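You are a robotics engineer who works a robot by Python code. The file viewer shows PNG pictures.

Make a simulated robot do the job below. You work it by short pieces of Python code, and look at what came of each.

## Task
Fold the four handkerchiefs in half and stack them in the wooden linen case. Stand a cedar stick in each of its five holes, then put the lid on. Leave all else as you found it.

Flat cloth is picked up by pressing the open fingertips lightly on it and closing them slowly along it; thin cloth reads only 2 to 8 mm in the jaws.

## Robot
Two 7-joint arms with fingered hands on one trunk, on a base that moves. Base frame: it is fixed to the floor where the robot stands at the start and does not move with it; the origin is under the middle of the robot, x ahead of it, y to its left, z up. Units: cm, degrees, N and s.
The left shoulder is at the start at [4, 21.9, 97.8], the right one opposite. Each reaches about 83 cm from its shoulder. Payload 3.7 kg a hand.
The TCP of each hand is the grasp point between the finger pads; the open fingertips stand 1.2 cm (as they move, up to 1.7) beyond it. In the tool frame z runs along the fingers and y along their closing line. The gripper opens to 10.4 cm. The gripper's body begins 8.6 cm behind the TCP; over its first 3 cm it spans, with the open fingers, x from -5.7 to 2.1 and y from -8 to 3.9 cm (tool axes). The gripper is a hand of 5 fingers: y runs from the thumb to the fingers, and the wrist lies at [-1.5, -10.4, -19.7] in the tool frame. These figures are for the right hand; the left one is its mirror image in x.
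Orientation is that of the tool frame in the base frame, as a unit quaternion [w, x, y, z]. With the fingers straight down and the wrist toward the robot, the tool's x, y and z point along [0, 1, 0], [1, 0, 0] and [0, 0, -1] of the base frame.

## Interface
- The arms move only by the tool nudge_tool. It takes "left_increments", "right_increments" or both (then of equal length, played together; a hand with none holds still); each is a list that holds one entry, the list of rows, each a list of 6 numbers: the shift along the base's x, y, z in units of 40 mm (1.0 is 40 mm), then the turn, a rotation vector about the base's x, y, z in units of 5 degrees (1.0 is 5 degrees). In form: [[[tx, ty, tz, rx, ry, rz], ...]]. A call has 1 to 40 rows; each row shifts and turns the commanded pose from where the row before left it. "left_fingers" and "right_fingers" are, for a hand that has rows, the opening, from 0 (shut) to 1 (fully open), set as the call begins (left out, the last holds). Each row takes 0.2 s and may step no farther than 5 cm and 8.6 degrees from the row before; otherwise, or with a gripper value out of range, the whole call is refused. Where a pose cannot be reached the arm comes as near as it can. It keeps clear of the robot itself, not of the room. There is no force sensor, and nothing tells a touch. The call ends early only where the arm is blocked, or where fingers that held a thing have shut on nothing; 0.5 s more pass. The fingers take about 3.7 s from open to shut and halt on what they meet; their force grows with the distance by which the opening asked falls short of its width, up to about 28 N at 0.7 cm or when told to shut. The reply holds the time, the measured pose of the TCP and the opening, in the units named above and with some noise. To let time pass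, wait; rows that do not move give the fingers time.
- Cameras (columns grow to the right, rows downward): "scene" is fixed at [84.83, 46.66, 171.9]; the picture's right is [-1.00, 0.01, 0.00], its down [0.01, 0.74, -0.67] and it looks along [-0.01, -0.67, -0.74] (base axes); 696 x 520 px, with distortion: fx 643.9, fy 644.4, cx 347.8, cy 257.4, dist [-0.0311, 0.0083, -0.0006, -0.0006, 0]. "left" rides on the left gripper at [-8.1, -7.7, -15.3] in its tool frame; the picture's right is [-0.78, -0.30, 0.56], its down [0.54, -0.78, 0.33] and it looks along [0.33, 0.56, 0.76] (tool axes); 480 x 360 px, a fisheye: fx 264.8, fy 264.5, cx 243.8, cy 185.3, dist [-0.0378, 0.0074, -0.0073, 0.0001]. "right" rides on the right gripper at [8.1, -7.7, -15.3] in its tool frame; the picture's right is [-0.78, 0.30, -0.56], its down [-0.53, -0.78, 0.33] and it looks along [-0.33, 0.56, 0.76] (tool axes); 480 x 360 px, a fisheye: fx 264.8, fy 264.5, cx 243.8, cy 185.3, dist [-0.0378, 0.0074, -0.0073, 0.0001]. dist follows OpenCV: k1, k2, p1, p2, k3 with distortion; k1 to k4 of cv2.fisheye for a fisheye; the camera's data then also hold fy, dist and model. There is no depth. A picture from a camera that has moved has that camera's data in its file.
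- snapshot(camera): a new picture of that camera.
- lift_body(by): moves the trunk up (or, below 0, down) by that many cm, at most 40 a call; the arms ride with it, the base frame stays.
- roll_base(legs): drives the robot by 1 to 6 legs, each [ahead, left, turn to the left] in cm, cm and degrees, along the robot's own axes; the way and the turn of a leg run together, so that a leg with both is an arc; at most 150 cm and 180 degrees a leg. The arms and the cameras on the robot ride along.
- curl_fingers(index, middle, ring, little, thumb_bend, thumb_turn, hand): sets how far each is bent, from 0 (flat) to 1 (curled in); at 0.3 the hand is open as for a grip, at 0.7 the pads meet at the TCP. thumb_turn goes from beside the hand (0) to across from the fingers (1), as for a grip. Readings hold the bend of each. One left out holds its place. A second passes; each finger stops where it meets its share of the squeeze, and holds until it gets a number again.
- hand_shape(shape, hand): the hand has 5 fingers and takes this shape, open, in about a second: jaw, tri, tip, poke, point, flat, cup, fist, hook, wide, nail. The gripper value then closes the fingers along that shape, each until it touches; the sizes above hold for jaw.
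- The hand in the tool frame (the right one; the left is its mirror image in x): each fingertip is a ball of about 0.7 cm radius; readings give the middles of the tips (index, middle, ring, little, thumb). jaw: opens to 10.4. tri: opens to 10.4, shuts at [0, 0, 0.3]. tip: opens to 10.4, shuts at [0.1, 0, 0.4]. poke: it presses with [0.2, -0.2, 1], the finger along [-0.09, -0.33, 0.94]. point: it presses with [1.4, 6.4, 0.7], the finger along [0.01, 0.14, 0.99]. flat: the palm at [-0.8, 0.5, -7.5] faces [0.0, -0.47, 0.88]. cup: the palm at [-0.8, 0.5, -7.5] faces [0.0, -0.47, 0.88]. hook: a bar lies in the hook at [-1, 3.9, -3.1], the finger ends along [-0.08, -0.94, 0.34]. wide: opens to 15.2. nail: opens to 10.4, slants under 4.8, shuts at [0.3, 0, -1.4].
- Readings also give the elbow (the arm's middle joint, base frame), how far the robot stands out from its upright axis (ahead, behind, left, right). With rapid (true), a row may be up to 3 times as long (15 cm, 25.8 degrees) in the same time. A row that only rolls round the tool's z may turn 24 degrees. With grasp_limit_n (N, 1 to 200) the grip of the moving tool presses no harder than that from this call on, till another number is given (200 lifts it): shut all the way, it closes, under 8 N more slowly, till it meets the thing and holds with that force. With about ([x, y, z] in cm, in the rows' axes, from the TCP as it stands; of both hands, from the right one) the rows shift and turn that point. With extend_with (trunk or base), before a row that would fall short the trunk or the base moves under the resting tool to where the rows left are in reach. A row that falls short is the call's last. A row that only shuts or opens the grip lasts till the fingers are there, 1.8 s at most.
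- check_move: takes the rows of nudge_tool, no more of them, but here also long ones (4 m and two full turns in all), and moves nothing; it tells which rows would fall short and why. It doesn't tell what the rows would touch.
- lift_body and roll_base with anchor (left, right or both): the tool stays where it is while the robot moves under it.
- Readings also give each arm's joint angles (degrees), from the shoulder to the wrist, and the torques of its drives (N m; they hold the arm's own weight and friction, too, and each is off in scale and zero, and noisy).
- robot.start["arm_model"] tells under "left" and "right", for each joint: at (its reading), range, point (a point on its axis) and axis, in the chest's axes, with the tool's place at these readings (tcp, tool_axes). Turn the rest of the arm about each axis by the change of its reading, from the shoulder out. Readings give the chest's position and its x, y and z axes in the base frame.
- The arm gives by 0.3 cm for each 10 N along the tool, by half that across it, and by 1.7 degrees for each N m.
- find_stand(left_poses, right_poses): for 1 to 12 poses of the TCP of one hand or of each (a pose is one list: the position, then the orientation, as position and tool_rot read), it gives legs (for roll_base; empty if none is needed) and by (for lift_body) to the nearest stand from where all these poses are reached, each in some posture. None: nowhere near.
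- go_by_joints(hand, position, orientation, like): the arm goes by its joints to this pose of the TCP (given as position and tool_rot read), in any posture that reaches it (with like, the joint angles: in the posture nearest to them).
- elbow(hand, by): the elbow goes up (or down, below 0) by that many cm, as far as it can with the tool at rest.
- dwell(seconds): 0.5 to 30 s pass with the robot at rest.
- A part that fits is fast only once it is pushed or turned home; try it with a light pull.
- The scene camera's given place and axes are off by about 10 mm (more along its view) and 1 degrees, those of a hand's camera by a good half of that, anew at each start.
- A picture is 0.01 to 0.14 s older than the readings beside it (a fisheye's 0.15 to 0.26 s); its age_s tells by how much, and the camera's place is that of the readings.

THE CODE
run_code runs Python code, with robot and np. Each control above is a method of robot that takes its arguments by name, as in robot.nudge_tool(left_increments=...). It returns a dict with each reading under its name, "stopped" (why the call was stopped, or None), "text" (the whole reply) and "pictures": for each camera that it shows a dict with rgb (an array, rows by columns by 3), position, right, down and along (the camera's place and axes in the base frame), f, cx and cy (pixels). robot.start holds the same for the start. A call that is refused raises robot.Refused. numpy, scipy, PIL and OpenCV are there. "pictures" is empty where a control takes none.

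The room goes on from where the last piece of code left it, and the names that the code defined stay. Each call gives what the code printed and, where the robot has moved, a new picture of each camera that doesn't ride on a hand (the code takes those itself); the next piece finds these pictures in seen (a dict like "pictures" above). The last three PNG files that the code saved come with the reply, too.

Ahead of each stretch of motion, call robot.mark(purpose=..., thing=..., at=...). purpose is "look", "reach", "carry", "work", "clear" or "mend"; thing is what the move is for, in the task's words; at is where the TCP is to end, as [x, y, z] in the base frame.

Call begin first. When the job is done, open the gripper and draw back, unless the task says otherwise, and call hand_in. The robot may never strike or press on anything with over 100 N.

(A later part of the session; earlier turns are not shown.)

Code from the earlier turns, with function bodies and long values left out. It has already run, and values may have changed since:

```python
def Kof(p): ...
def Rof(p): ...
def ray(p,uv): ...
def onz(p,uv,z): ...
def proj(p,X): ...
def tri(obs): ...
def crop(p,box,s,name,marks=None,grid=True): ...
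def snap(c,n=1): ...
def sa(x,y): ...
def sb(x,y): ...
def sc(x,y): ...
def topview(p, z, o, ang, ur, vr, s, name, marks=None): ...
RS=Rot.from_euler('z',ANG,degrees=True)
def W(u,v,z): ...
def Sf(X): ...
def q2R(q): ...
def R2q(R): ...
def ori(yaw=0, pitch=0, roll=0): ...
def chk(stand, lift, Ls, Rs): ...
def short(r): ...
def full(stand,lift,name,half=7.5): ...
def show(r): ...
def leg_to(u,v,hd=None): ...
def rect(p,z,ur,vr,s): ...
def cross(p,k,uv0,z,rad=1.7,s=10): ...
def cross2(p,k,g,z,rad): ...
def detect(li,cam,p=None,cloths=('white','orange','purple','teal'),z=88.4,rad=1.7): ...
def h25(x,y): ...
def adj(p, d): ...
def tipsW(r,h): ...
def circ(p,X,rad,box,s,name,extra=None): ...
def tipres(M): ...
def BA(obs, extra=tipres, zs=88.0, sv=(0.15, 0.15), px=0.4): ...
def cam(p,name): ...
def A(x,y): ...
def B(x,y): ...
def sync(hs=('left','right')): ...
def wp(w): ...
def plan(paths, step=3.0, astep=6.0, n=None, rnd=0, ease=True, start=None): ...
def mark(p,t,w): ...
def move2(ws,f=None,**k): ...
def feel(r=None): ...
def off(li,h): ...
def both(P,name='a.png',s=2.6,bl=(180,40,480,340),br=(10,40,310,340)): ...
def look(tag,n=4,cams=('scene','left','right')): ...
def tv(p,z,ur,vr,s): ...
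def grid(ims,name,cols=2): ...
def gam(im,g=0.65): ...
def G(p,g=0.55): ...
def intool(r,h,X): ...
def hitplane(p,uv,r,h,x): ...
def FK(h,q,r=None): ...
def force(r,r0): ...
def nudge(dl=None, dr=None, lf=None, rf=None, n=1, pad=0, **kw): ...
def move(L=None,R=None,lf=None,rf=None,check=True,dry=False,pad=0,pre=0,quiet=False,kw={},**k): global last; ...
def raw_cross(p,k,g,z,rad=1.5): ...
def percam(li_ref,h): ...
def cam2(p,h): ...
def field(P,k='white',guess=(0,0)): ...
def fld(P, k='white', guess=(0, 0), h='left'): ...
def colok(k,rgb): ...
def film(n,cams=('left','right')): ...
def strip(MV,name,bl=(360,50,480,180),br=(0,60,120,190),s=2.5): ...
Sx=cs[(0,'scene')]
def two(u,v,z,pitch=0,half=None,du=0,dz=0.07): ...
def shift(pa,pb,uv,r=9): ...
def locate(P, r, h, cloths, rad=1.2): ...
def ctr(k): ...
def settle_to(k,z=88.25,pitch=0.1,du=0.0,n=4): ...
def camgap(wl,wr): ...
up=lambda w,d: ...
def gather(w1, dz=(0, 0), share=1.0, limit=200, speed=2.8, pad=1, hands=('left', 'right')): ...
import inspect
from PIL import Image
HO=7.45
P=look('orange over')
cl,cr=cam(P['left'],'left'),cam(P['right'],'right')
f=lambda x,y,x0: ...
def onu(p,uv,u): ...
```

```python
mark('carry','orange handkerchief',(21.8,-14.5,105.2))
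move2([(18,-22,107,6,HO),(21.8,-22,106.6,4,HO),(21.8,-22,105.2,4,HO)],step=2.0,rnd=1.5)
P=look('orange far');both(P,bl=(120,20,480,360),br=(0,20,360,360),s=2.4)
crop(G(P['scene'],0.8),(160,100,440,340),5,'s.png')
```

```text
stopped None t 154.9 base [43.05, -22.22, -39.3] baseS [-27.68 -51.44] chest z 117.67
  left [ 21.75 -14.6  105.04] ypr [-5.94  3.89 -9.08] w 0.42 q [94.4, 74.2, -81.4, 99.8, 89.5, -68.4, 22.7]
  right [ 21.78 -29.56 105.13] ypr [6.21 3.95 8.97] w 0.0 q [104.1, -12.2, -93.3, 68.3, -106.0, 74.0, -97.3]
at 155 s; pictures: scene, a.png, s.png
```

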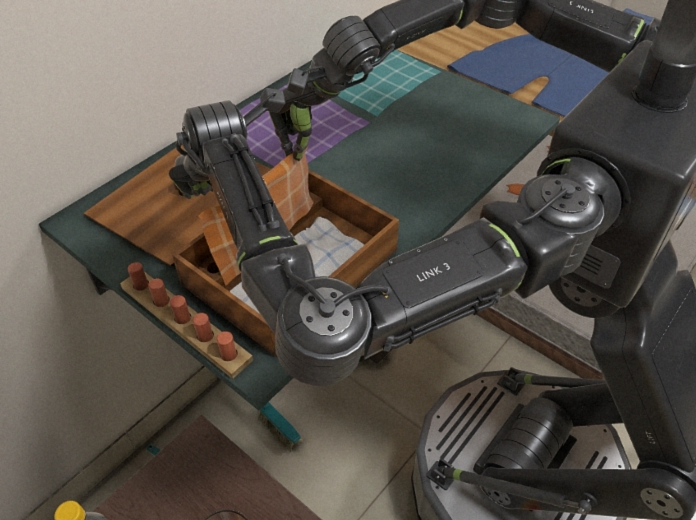

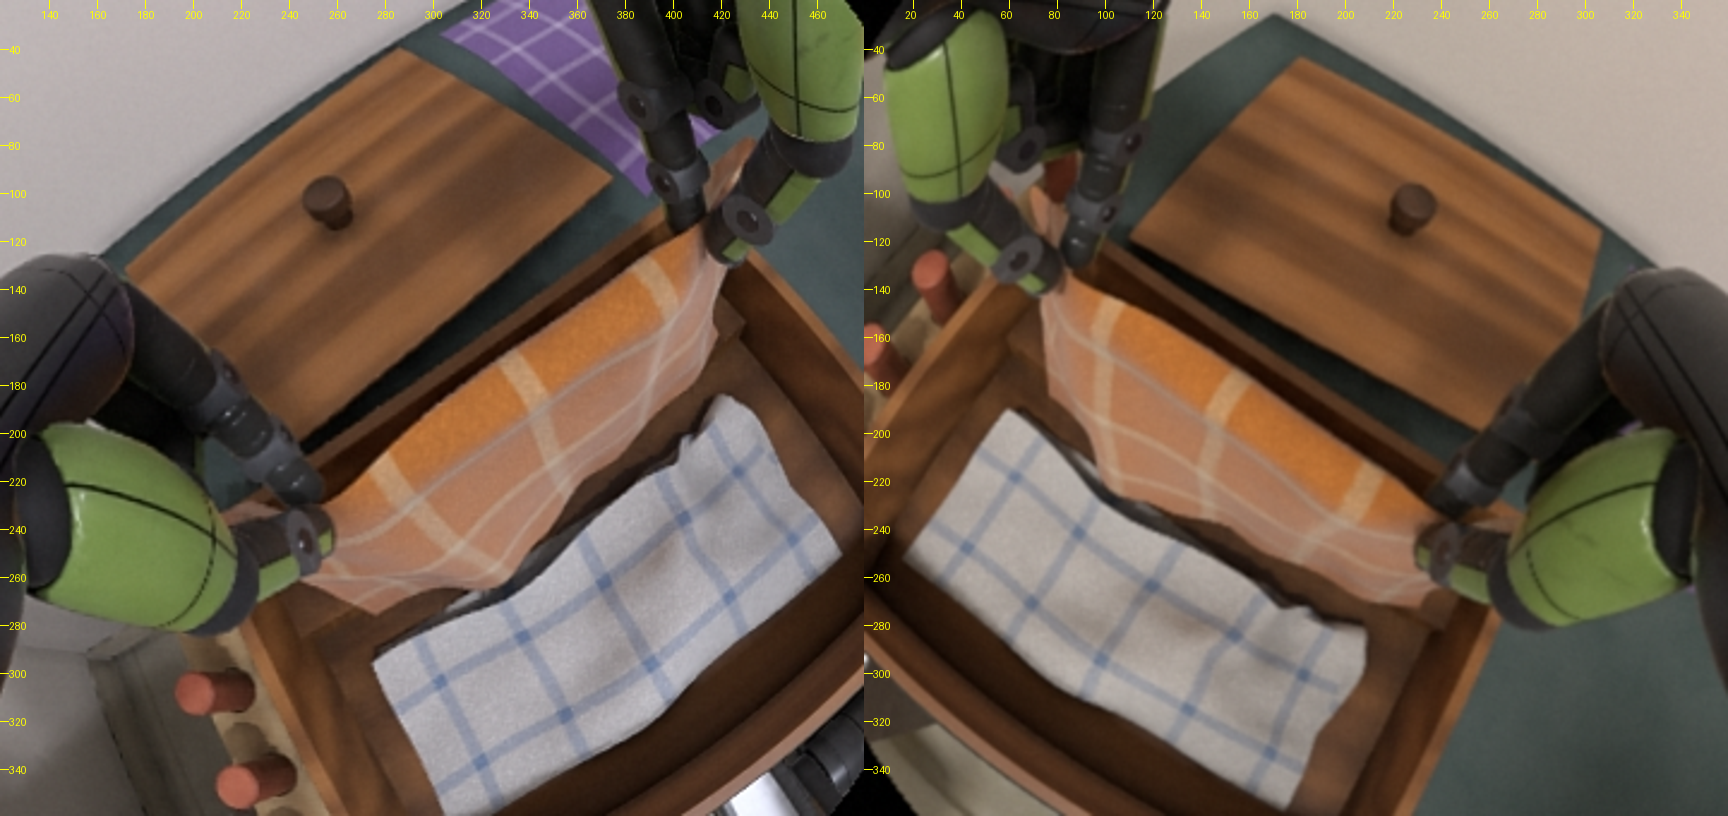

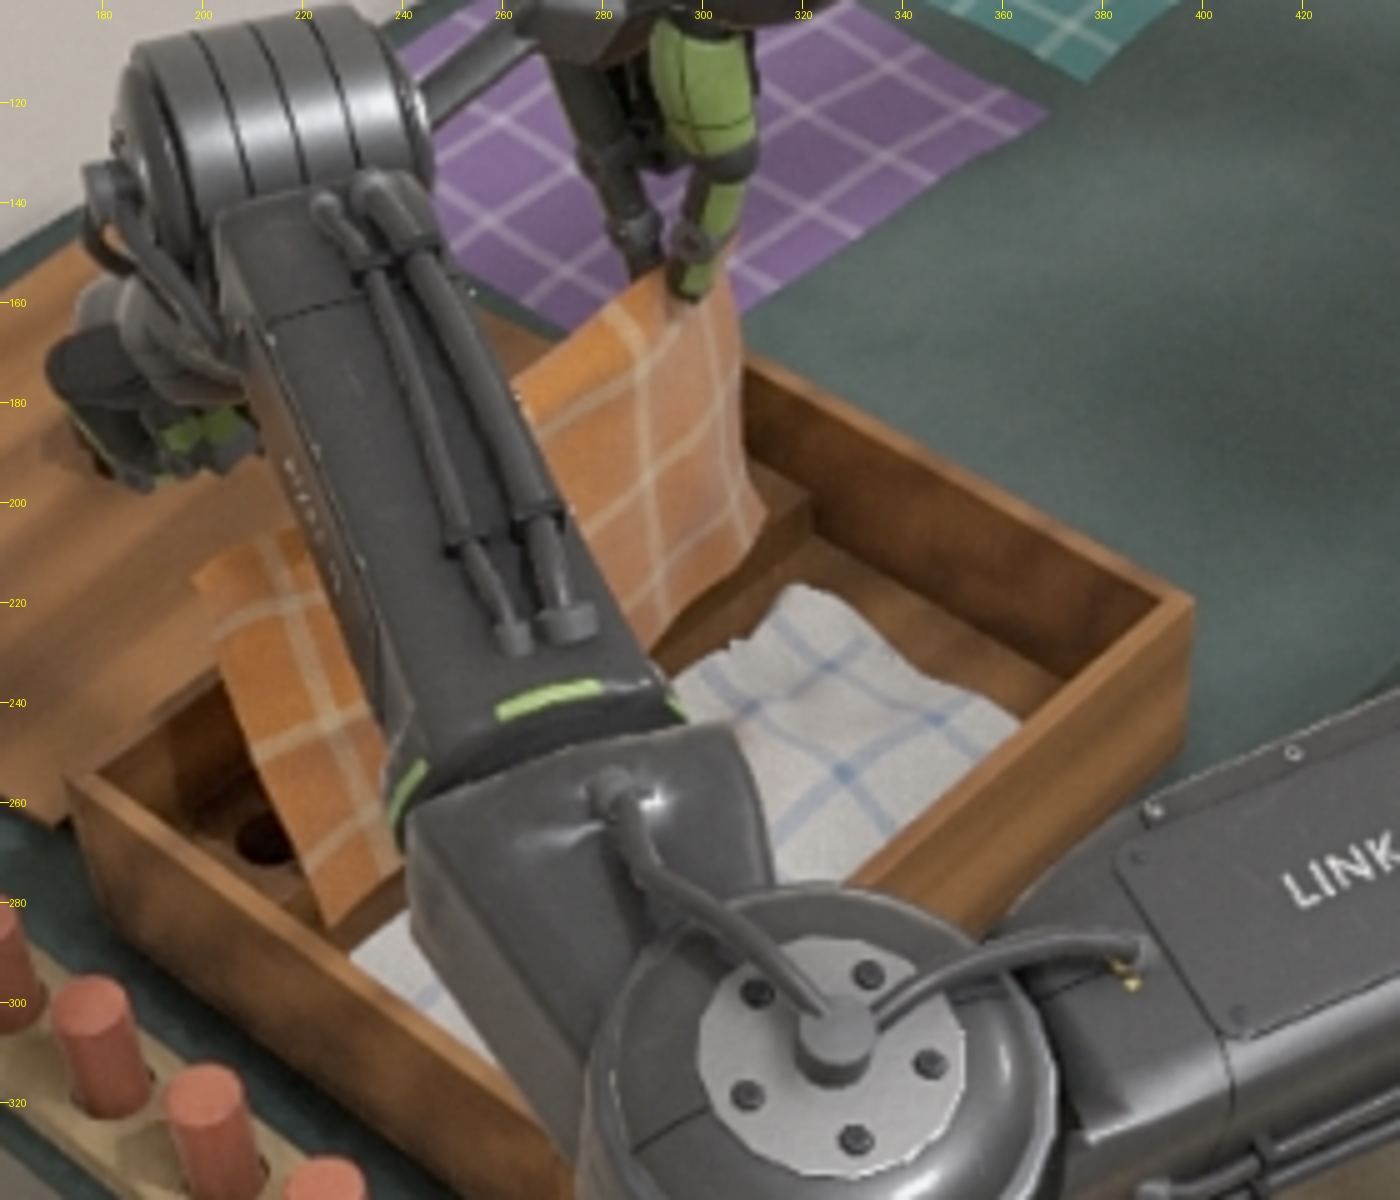

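```python
cl,cr=cam(P['left'],'left'),cam(P['right'],'right')
fl=lambda x,y:(120+x/2.4-.5,20+y/2.4-.5); fr=lambda x,y:((x-864)/2.4-.5,20+y/2.4-.5)
fs=lambda x,y:(160+x/5-.5,100+y/5-.5)
print('left corner',[ (Sf(X),e) for X,e in [tri([(cl,fl(373,613)),(Sx,fs(333,925))])]])
print('right corner',[ (Sf(X),e) for X,e in [tri([(cl,fl(718,335)),(Sx,fs(765,512))])]])
mark('work','orange handkerchief',(18.3,-14.5,100.8))
move2([(20.7,-22,104.6,4,HO),(20.6,-22,103,4,HO),(18.0,-22,100.6,4,HO)],step=1.2,rnd=0.8)
P=look('orange L');both(P,bl=(120,20,480,360),br=(0,20,360,360),s=2.4)
crop(G(P['scene'],0.8),(160,100,440,340),5,'s.png')
```

```text
left corner [(array([ 21.41, -10.99,  88.3 ]), [0.19, 0.19])]
right corner [(array([ 22.51, -34.19,  90.41]), [0.04, 0.04])]
stopped None t 157.0 base [43.05, -22.22, -39.3] baseS [-27.68 -51.44] chest z 117.65
  left [ 17.96 -14.63 100.48] ypr [-5.94  3.89 -9.08] w 0.42 q [89.1, 81.7, -83.4, 109.4, 86.5, -61.6, 25.2]
  right [ 18.01 -29.5  100.56] ypr [6.21 3.9  9.07] w 0.0 q [98.5, -11.0, -93.7, 78.5, -114.0, 76.3, -87.8]
at 158 s; pictures: scene, a.png, s.png
```

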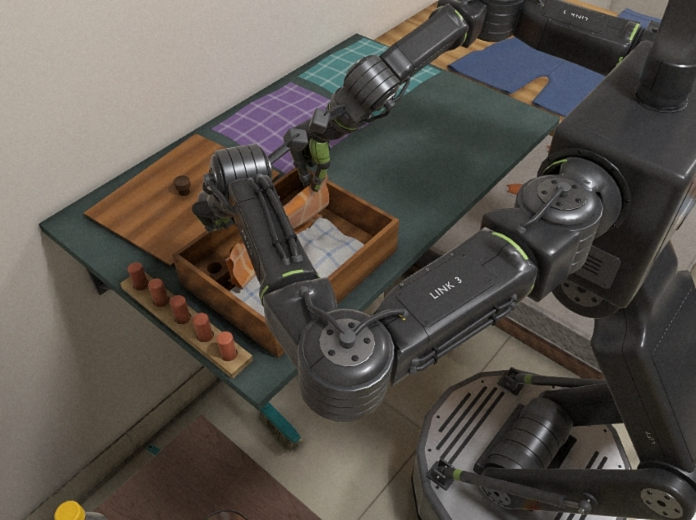

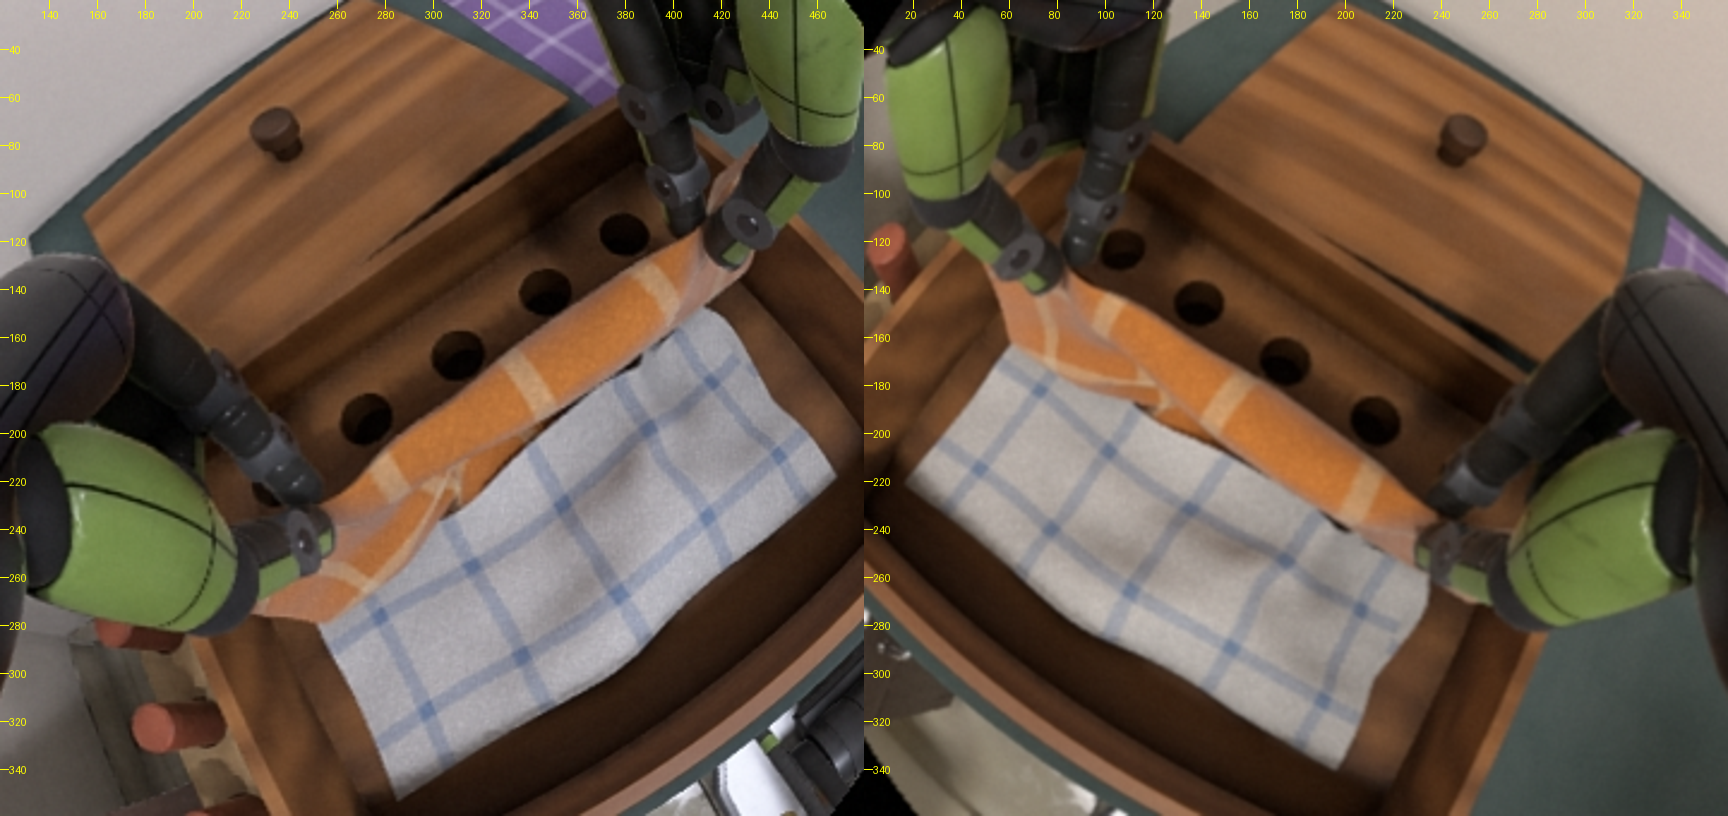

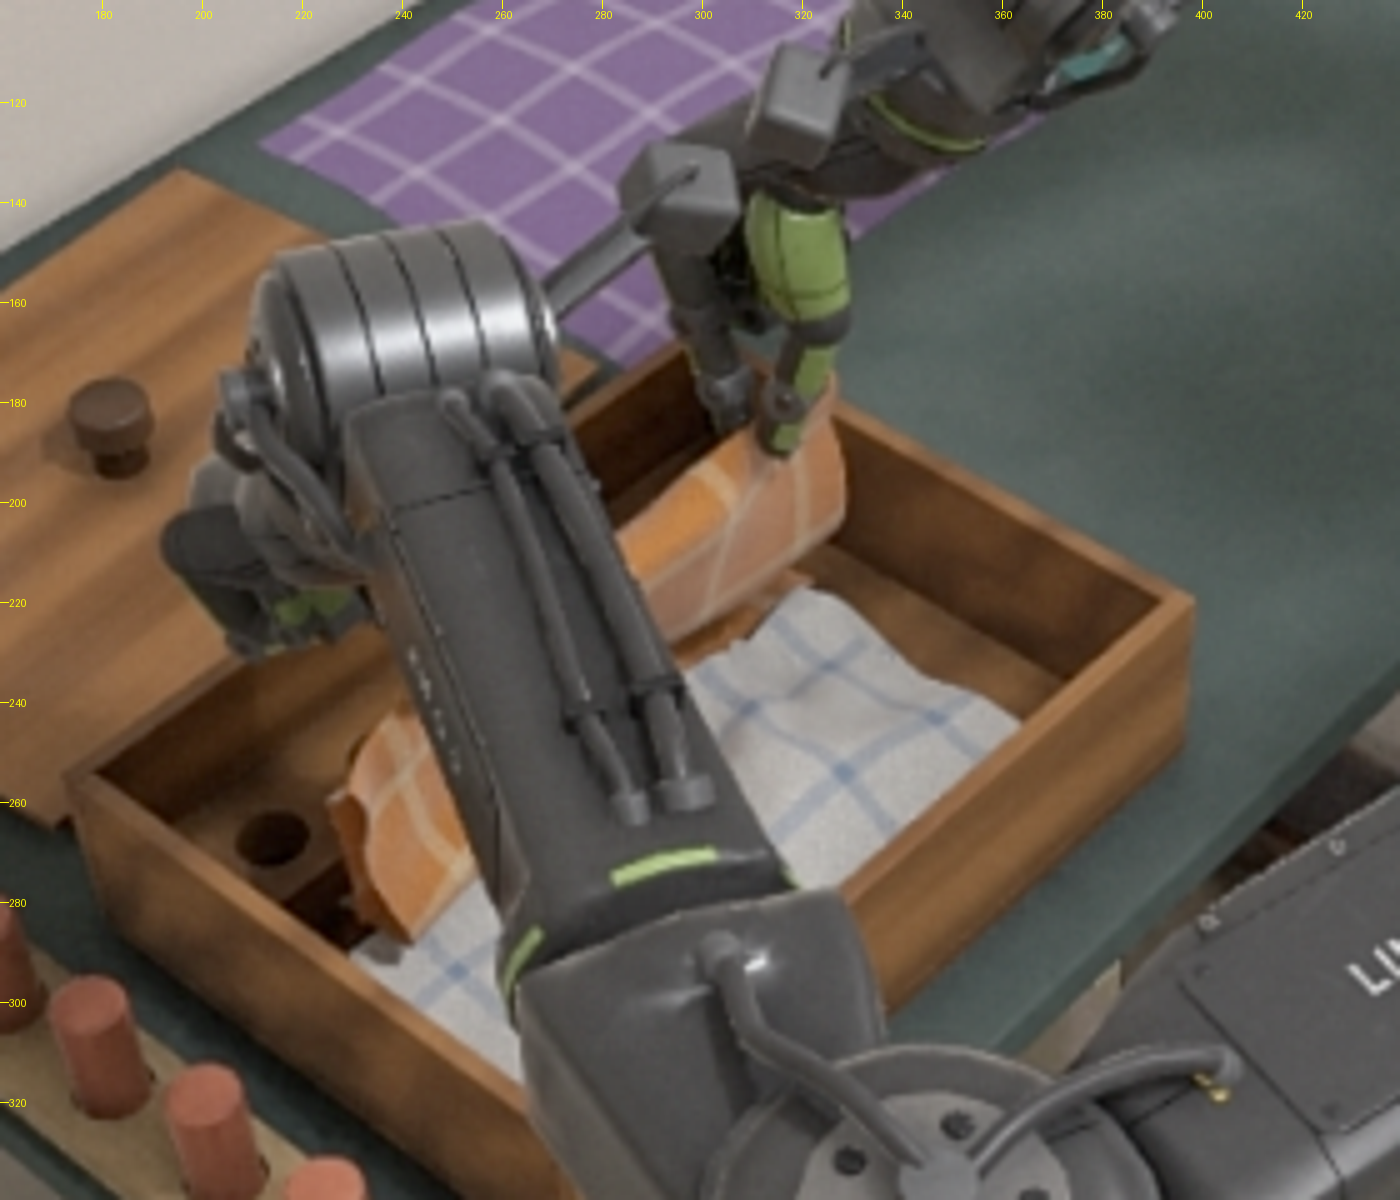

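```python
P=look('orange L2',8)
crop(G(P['left'],0.7),(200,90,450,300),5,'l.png'); crop(G(P['right'],0.7),(30,90,280,300),5,'r.png')
a=Image.fromarray(gam(P['scene']['rgb'],0.65))
im=Image.new('RGB',(1500,900));im.paste(a.crop((205,225,275,315)).resize((700,900),Image.LANCZOS),(0,0));im.paste(a.crop((270,165,350,255)).resize((800,900),Image.LANCZOS),(700,0));im.save('s.png')
```

```text
at 158 s; pictures: l.png, r.png, s.png
```

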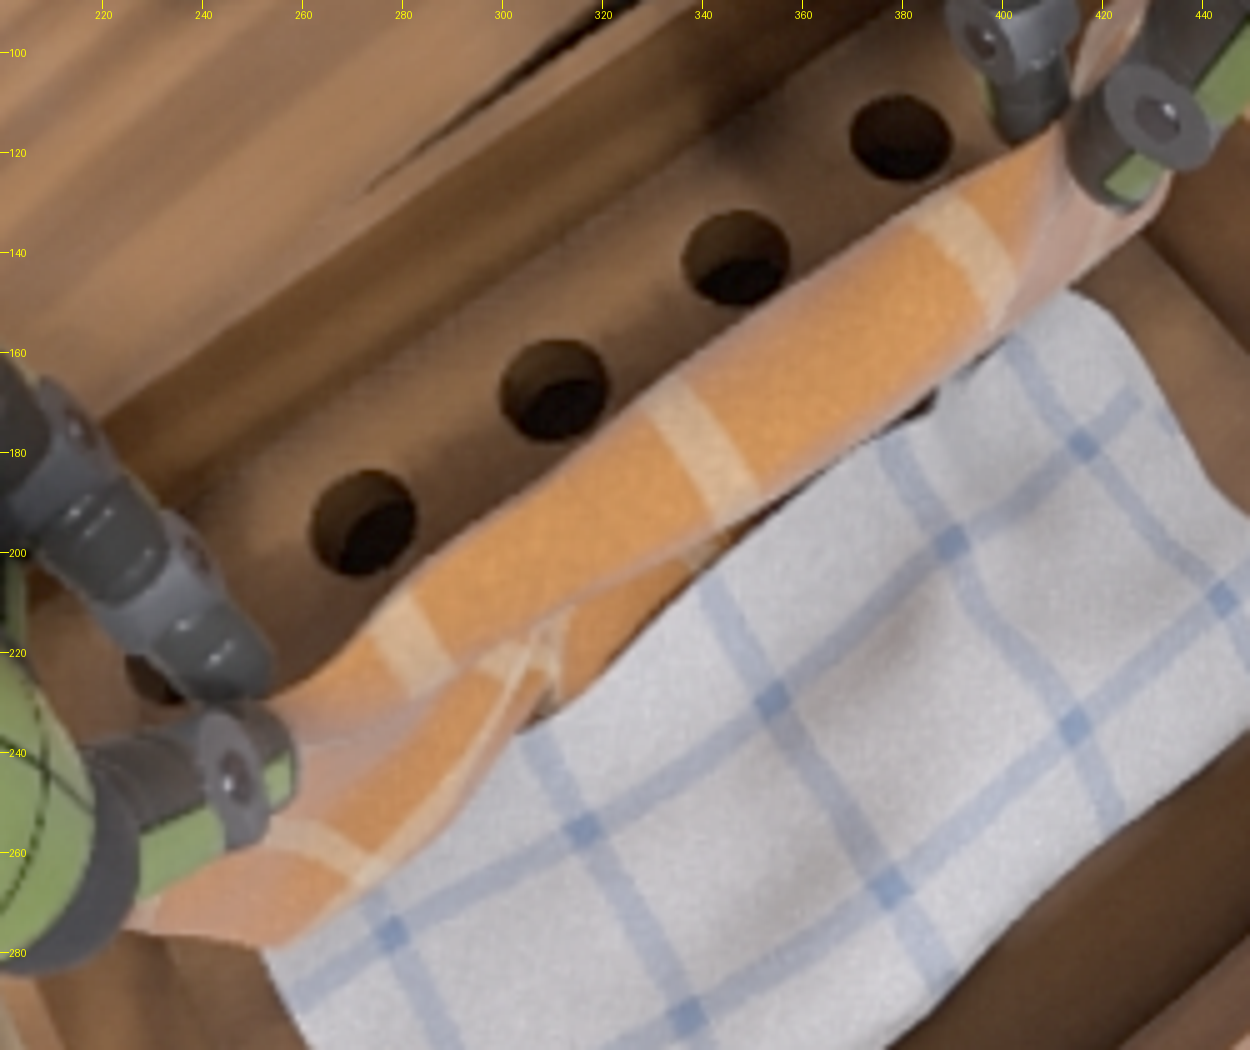

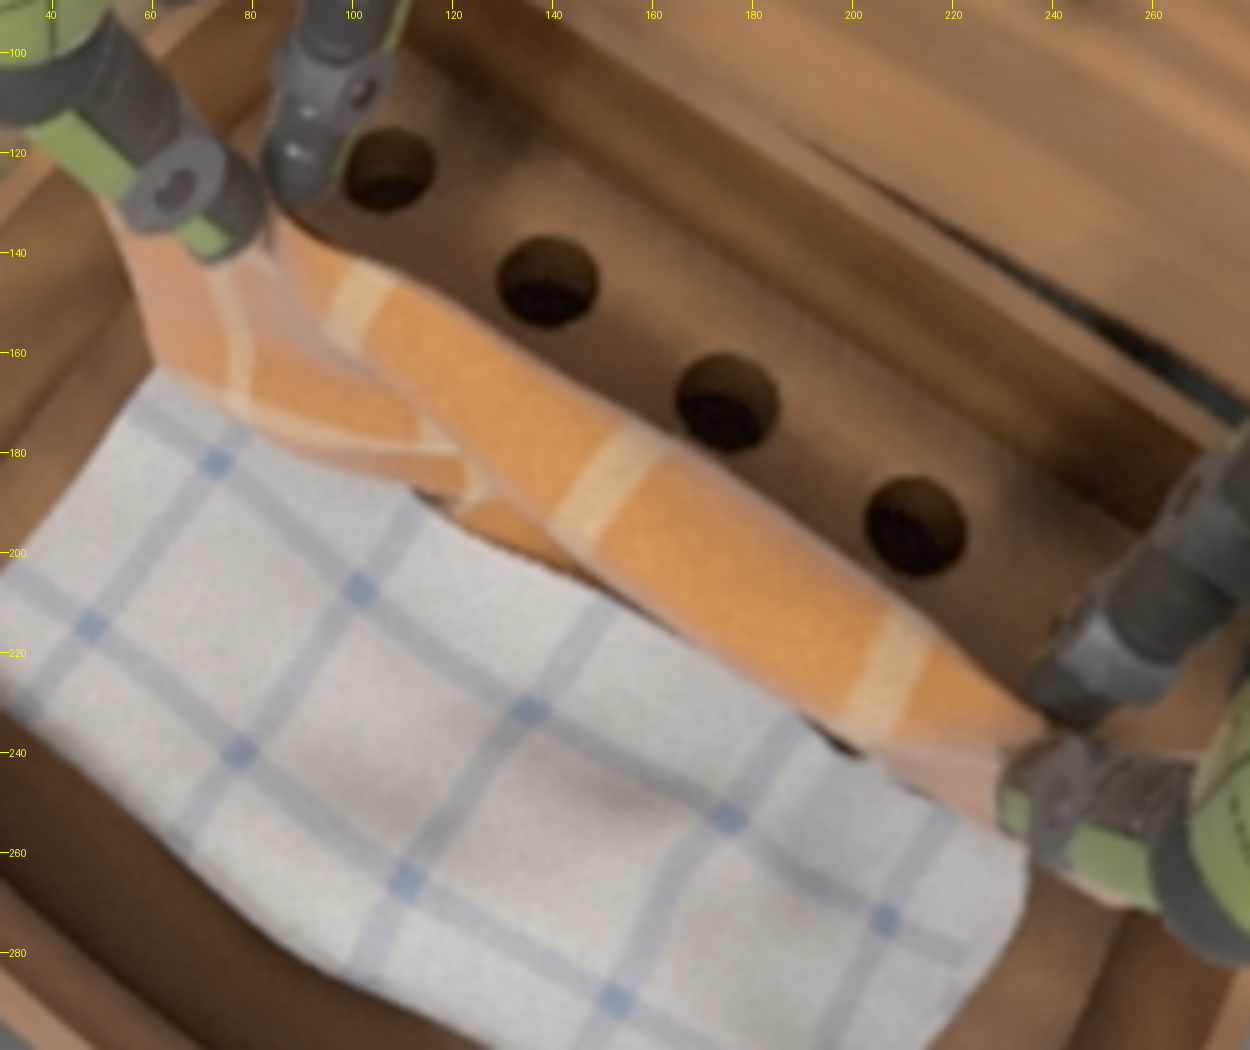

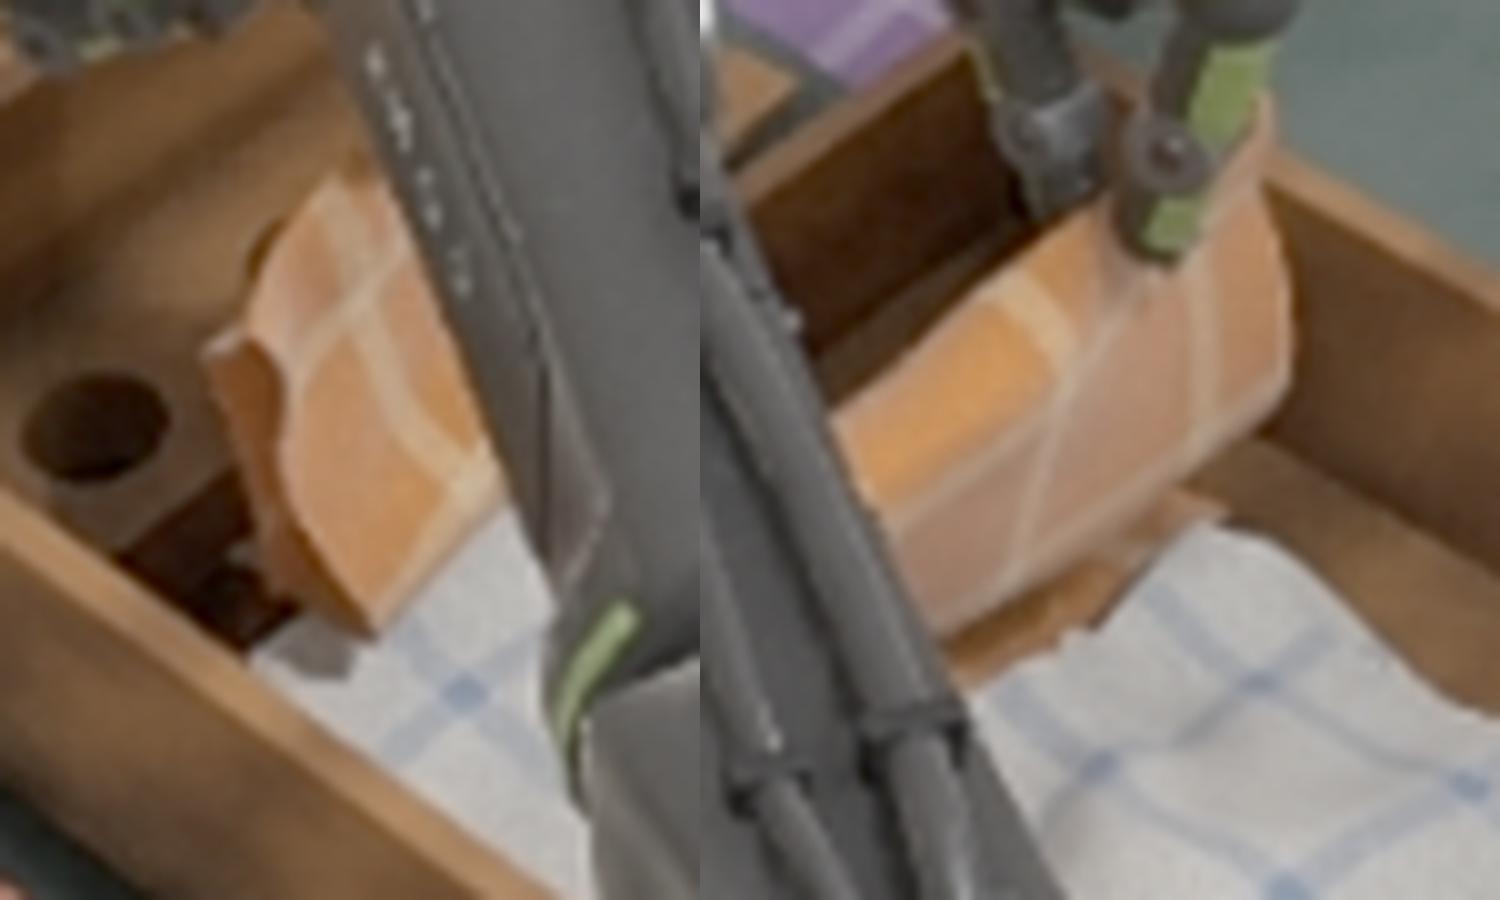

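```python
mark('mend','orange handkerchief',(13.8,-14.5,100.2))
move2([(20,-22,103.5,4,HO),(21.6,-22,106.2,4,HO)],step=1.5,rnd=1)
move2([(19.5,-22,104.6,4,HO),(17,-22,102.6,5,HO),(13.8,-22,100.2,6,HO)],step=1.3,rnd=1)
P=look('orange L3');both(P,bl=(120,20,480,360),br=(0,20,360,360),s=2.4)
crop(G(P['scene'],0.7),(160,100,440,340),5,'s.png')
```

```text
stopped None t 159.1 base [43.05, -22.22, -39.3] baseS [-27.68 -51.44] chest z 117.65
  left [ 21.58 -14.65 106.1 ] ypr [-5.94  3.89 -9.08] w 0.42 q [93.9, 74.1, -78.8, 99.6, 89.7, -70.6, 22.8]
  right [ 21.59 -29.52 106.16] ypr [6.21 3.95 8.97] w 0.0 q [102.7, -12.2, -89.4, 68.2, -108.5, 77.2, -98.4]
stopped None t 161.7 base [43.05, -22.22, -39.3] baseS [-27.68 -51.44] chest z 117.65
  left [ 13.7  -14.66 100.01] ypr [-5.93  6.05 -9.22] w 0.42 q [86.7, 87.7, -81.1, 116.4, 87.3, -63.3, 26.4]
  right [ 13.78 -29.53 100.19] ypr [6.14 5.71 8.86] w 0.0 q [99.4, -11.2, -93.6, 85.2, -112.5, 79.1, -81.6]
at 162 s; pictures: scene, a.png, s.png
```

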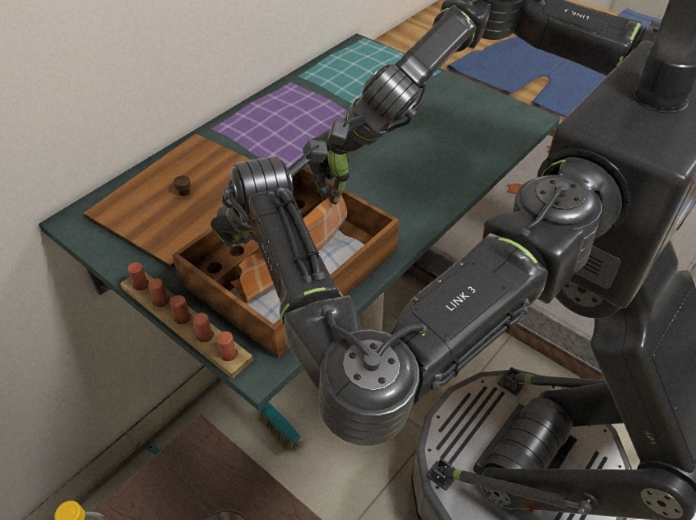

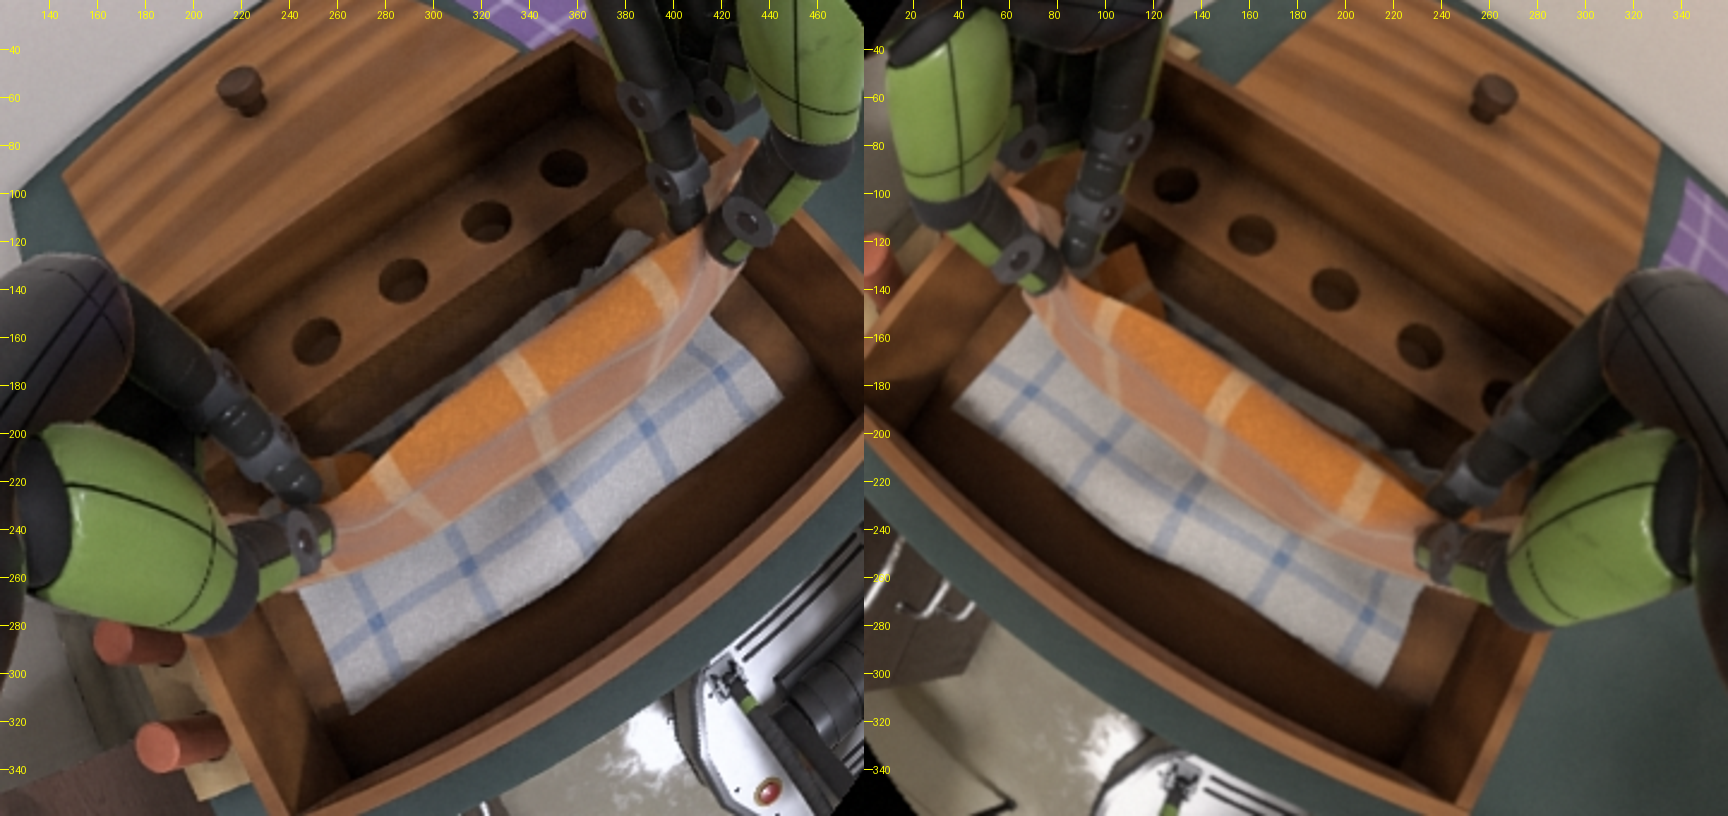

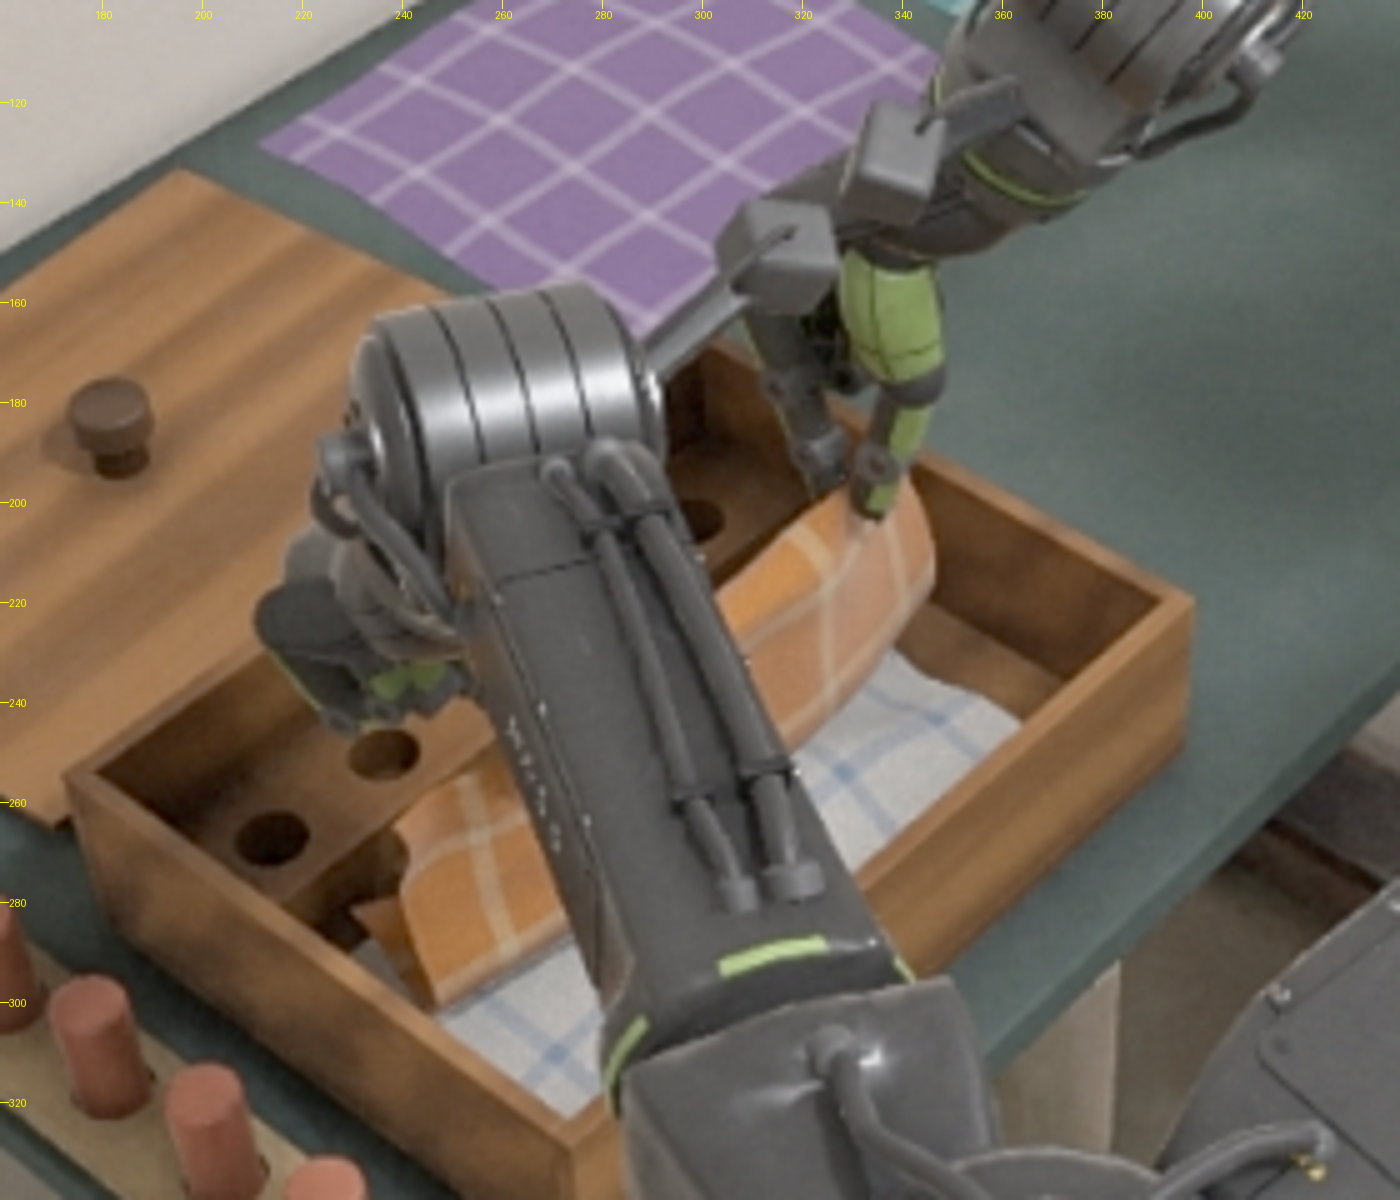

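```python
cl,cr=cam(P['left'],'left'),cam(P['right'],'right')
for nm,o in (('N left corner',[(cr,fr(1135,243)),(Sx,fs(352,908))]),('N left corner',[(cr,fr(1135,243)),(cl,fl(372,457))]),
             ('-5 M',[(cl,fl(550,448)),(cr,fr(1212,470))]),('-5 L',[(cl,fl(440,530)),(cr,fr(1112,405))]),('0 M',[(cl,fl(540,405)),(cr,fr(1218,425))])):
    X,e=tri(o);print(nm,Sf(X),e)
for px in((400,432),(510,350),(640,258),(620,205),(655,190)): print(px,Sf(onz(cl,fl(*px),89)[0]))
for px in((1230,368),(1370,460),(1165,315)): print(px,Sf(onz(cr,fr(*px),89)[0]))
crop(G(P['left'],0.5),(200,70,450,280),5,'l.png'); crop(G(P['right'],0.5),(50,70,300,280),5,'r.png')
```

```text
N left corner [ 20.56 -11.64  89.04] [0.15, 0.15]
N left corner [ 13.77 -17.54 101.75] [0.61, 0.61]
-5 M [ 12.83 -22.25  92.27] [0.22, 0.22]
-5 L [ 12.87 -16.92  91.03] [0.23, 0.23]
0 M [ 12.94 -22.11  97.54] [0.14, 0.14]
(400, 432) [ 18.46 -17.48  89.  ]
(510, 350) [ 18.69 -23.83  89.  ]
(640, 258) [ 18.57 -31.97  89.  ]
(620, 205) [ 21.53 -33.34  89.  ]
(655, 190) [ 21.05 -35.55  89.  ]
(1230, 368) [ 17.89 -19.89  89.  ]
(1370, 460) [ 17.96 -27.89  89.  ]
(1165, 315) [ 18.19 -15.64  89.  ]
at 162 s; pictures: l.png, r.png
```

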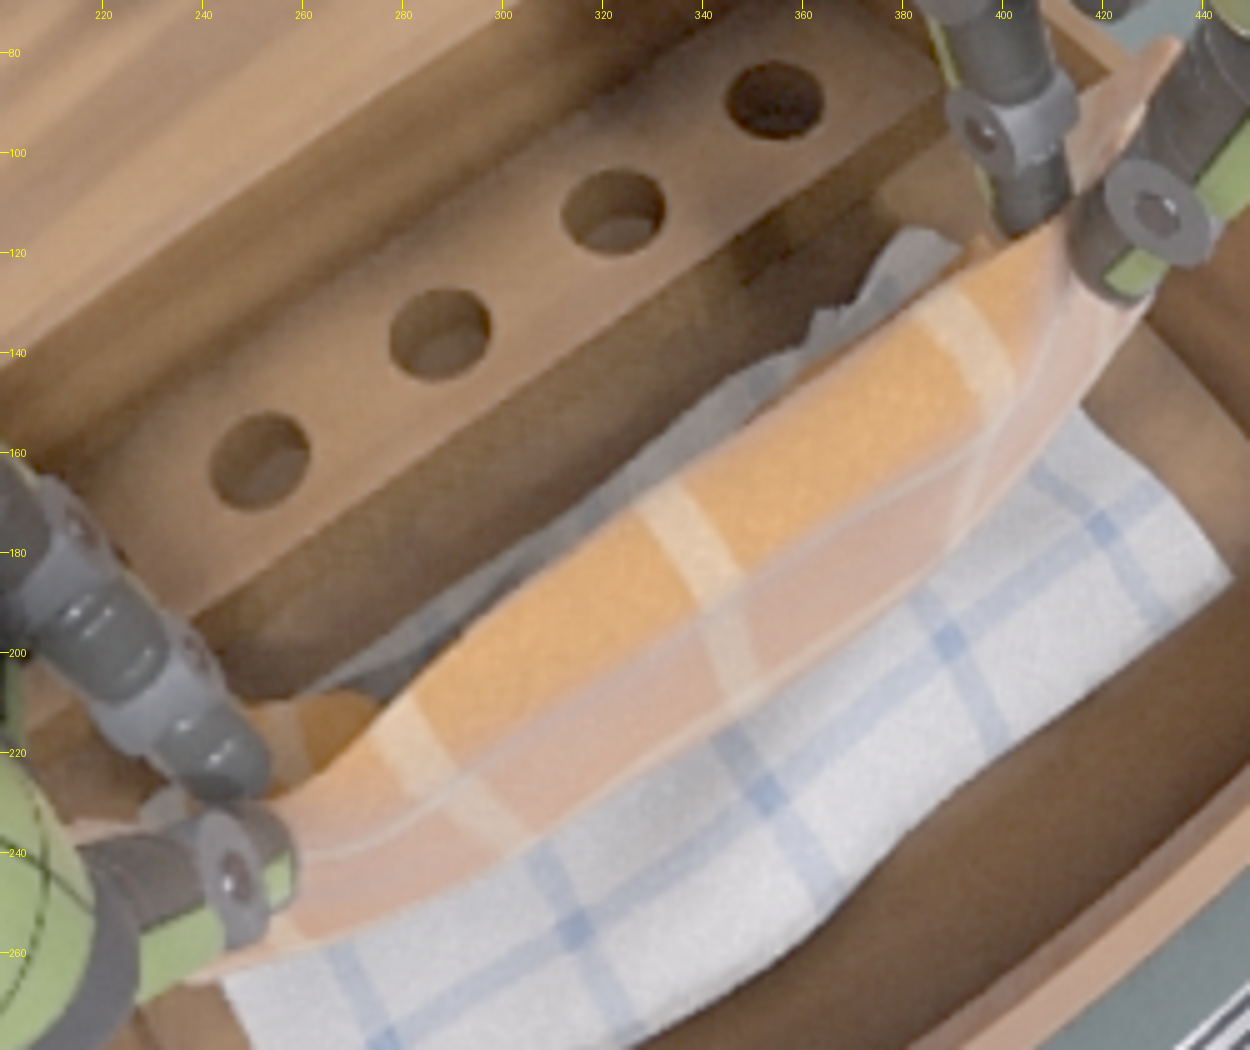

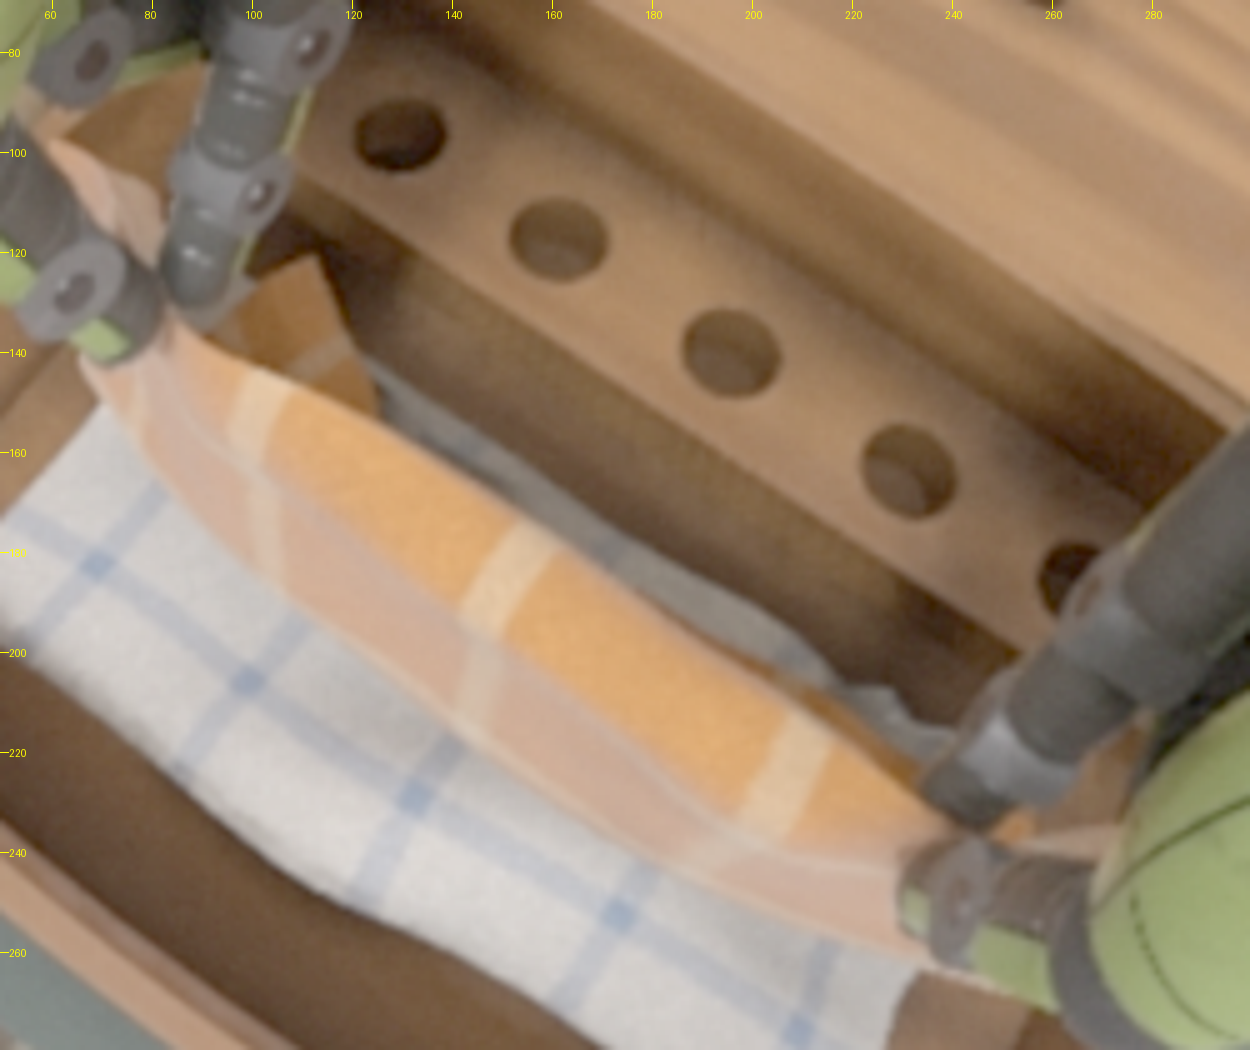

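```python
mark('work','orange handkerchief',(13.2,-14.5,94.4))
move2([(17,-22,100.3,3,HO),(19.8,-22,100.0,0,HO)],step=1.3,rnd=1)
P0=look('orange L4',2)
crop(G(P0['scene'],0.7),(160,100,440,340),5,'s0.png')
move2([(19.8,-22,98.9,0,HO),(18.4,-22,97.7,1,HO),(15.6,-22,96.1,3,HO),(13.2,-22,94.2,6,HO)],step=1.1,rnd=0.8)
P=look('orange L5');both({k:G(P[k],0.7) for k in P},bl=(120,20,480,360),br=(0,20,360,360),s=2.4)
crop(G(P['scene'],0.7),(160,100,440,340),5,'s.png')
```

```text
stopped None t 163.8 base [43.05, -22.22, -39.3] baseS [-27.68 -51.44] chest z 117.89
  left [ 19.76 -14.62  99.81] ypr [-5.88 -0.08 -9.06] w 0.42 q [85.5, 81.2, -82.4, 108.4, 83.8, -55.6, 25.2]
  right [ 19.73 -29.54  99.97] ypr [ 6.24 -0.17  9.13] w 0.0 q [95.5, -10.7, -93.4, 78.5, -121.1, 76.1, -87.6]
stopped None t 167.3 base [43.05, -22.22, -39.3] baseS [-27.68 -51.44] chest z 117.62
  left [ 13.13 -14.61  94.03] ypr [-5.8   5.87 -9.04] w 0.42 q [82.9, 88.7, -89.0, 117.5, 81.0, -52.9, 27.9]
  right [ 13.17 -29.58  94.21] ypr [5.99 5.82 8.91] w 0.0 q [87.8, -11.3, -93.7, 86.2, -124.1, 81.3, -80.6]
at 167 s; pictures: scene, s0.png, a.png, s.png
```

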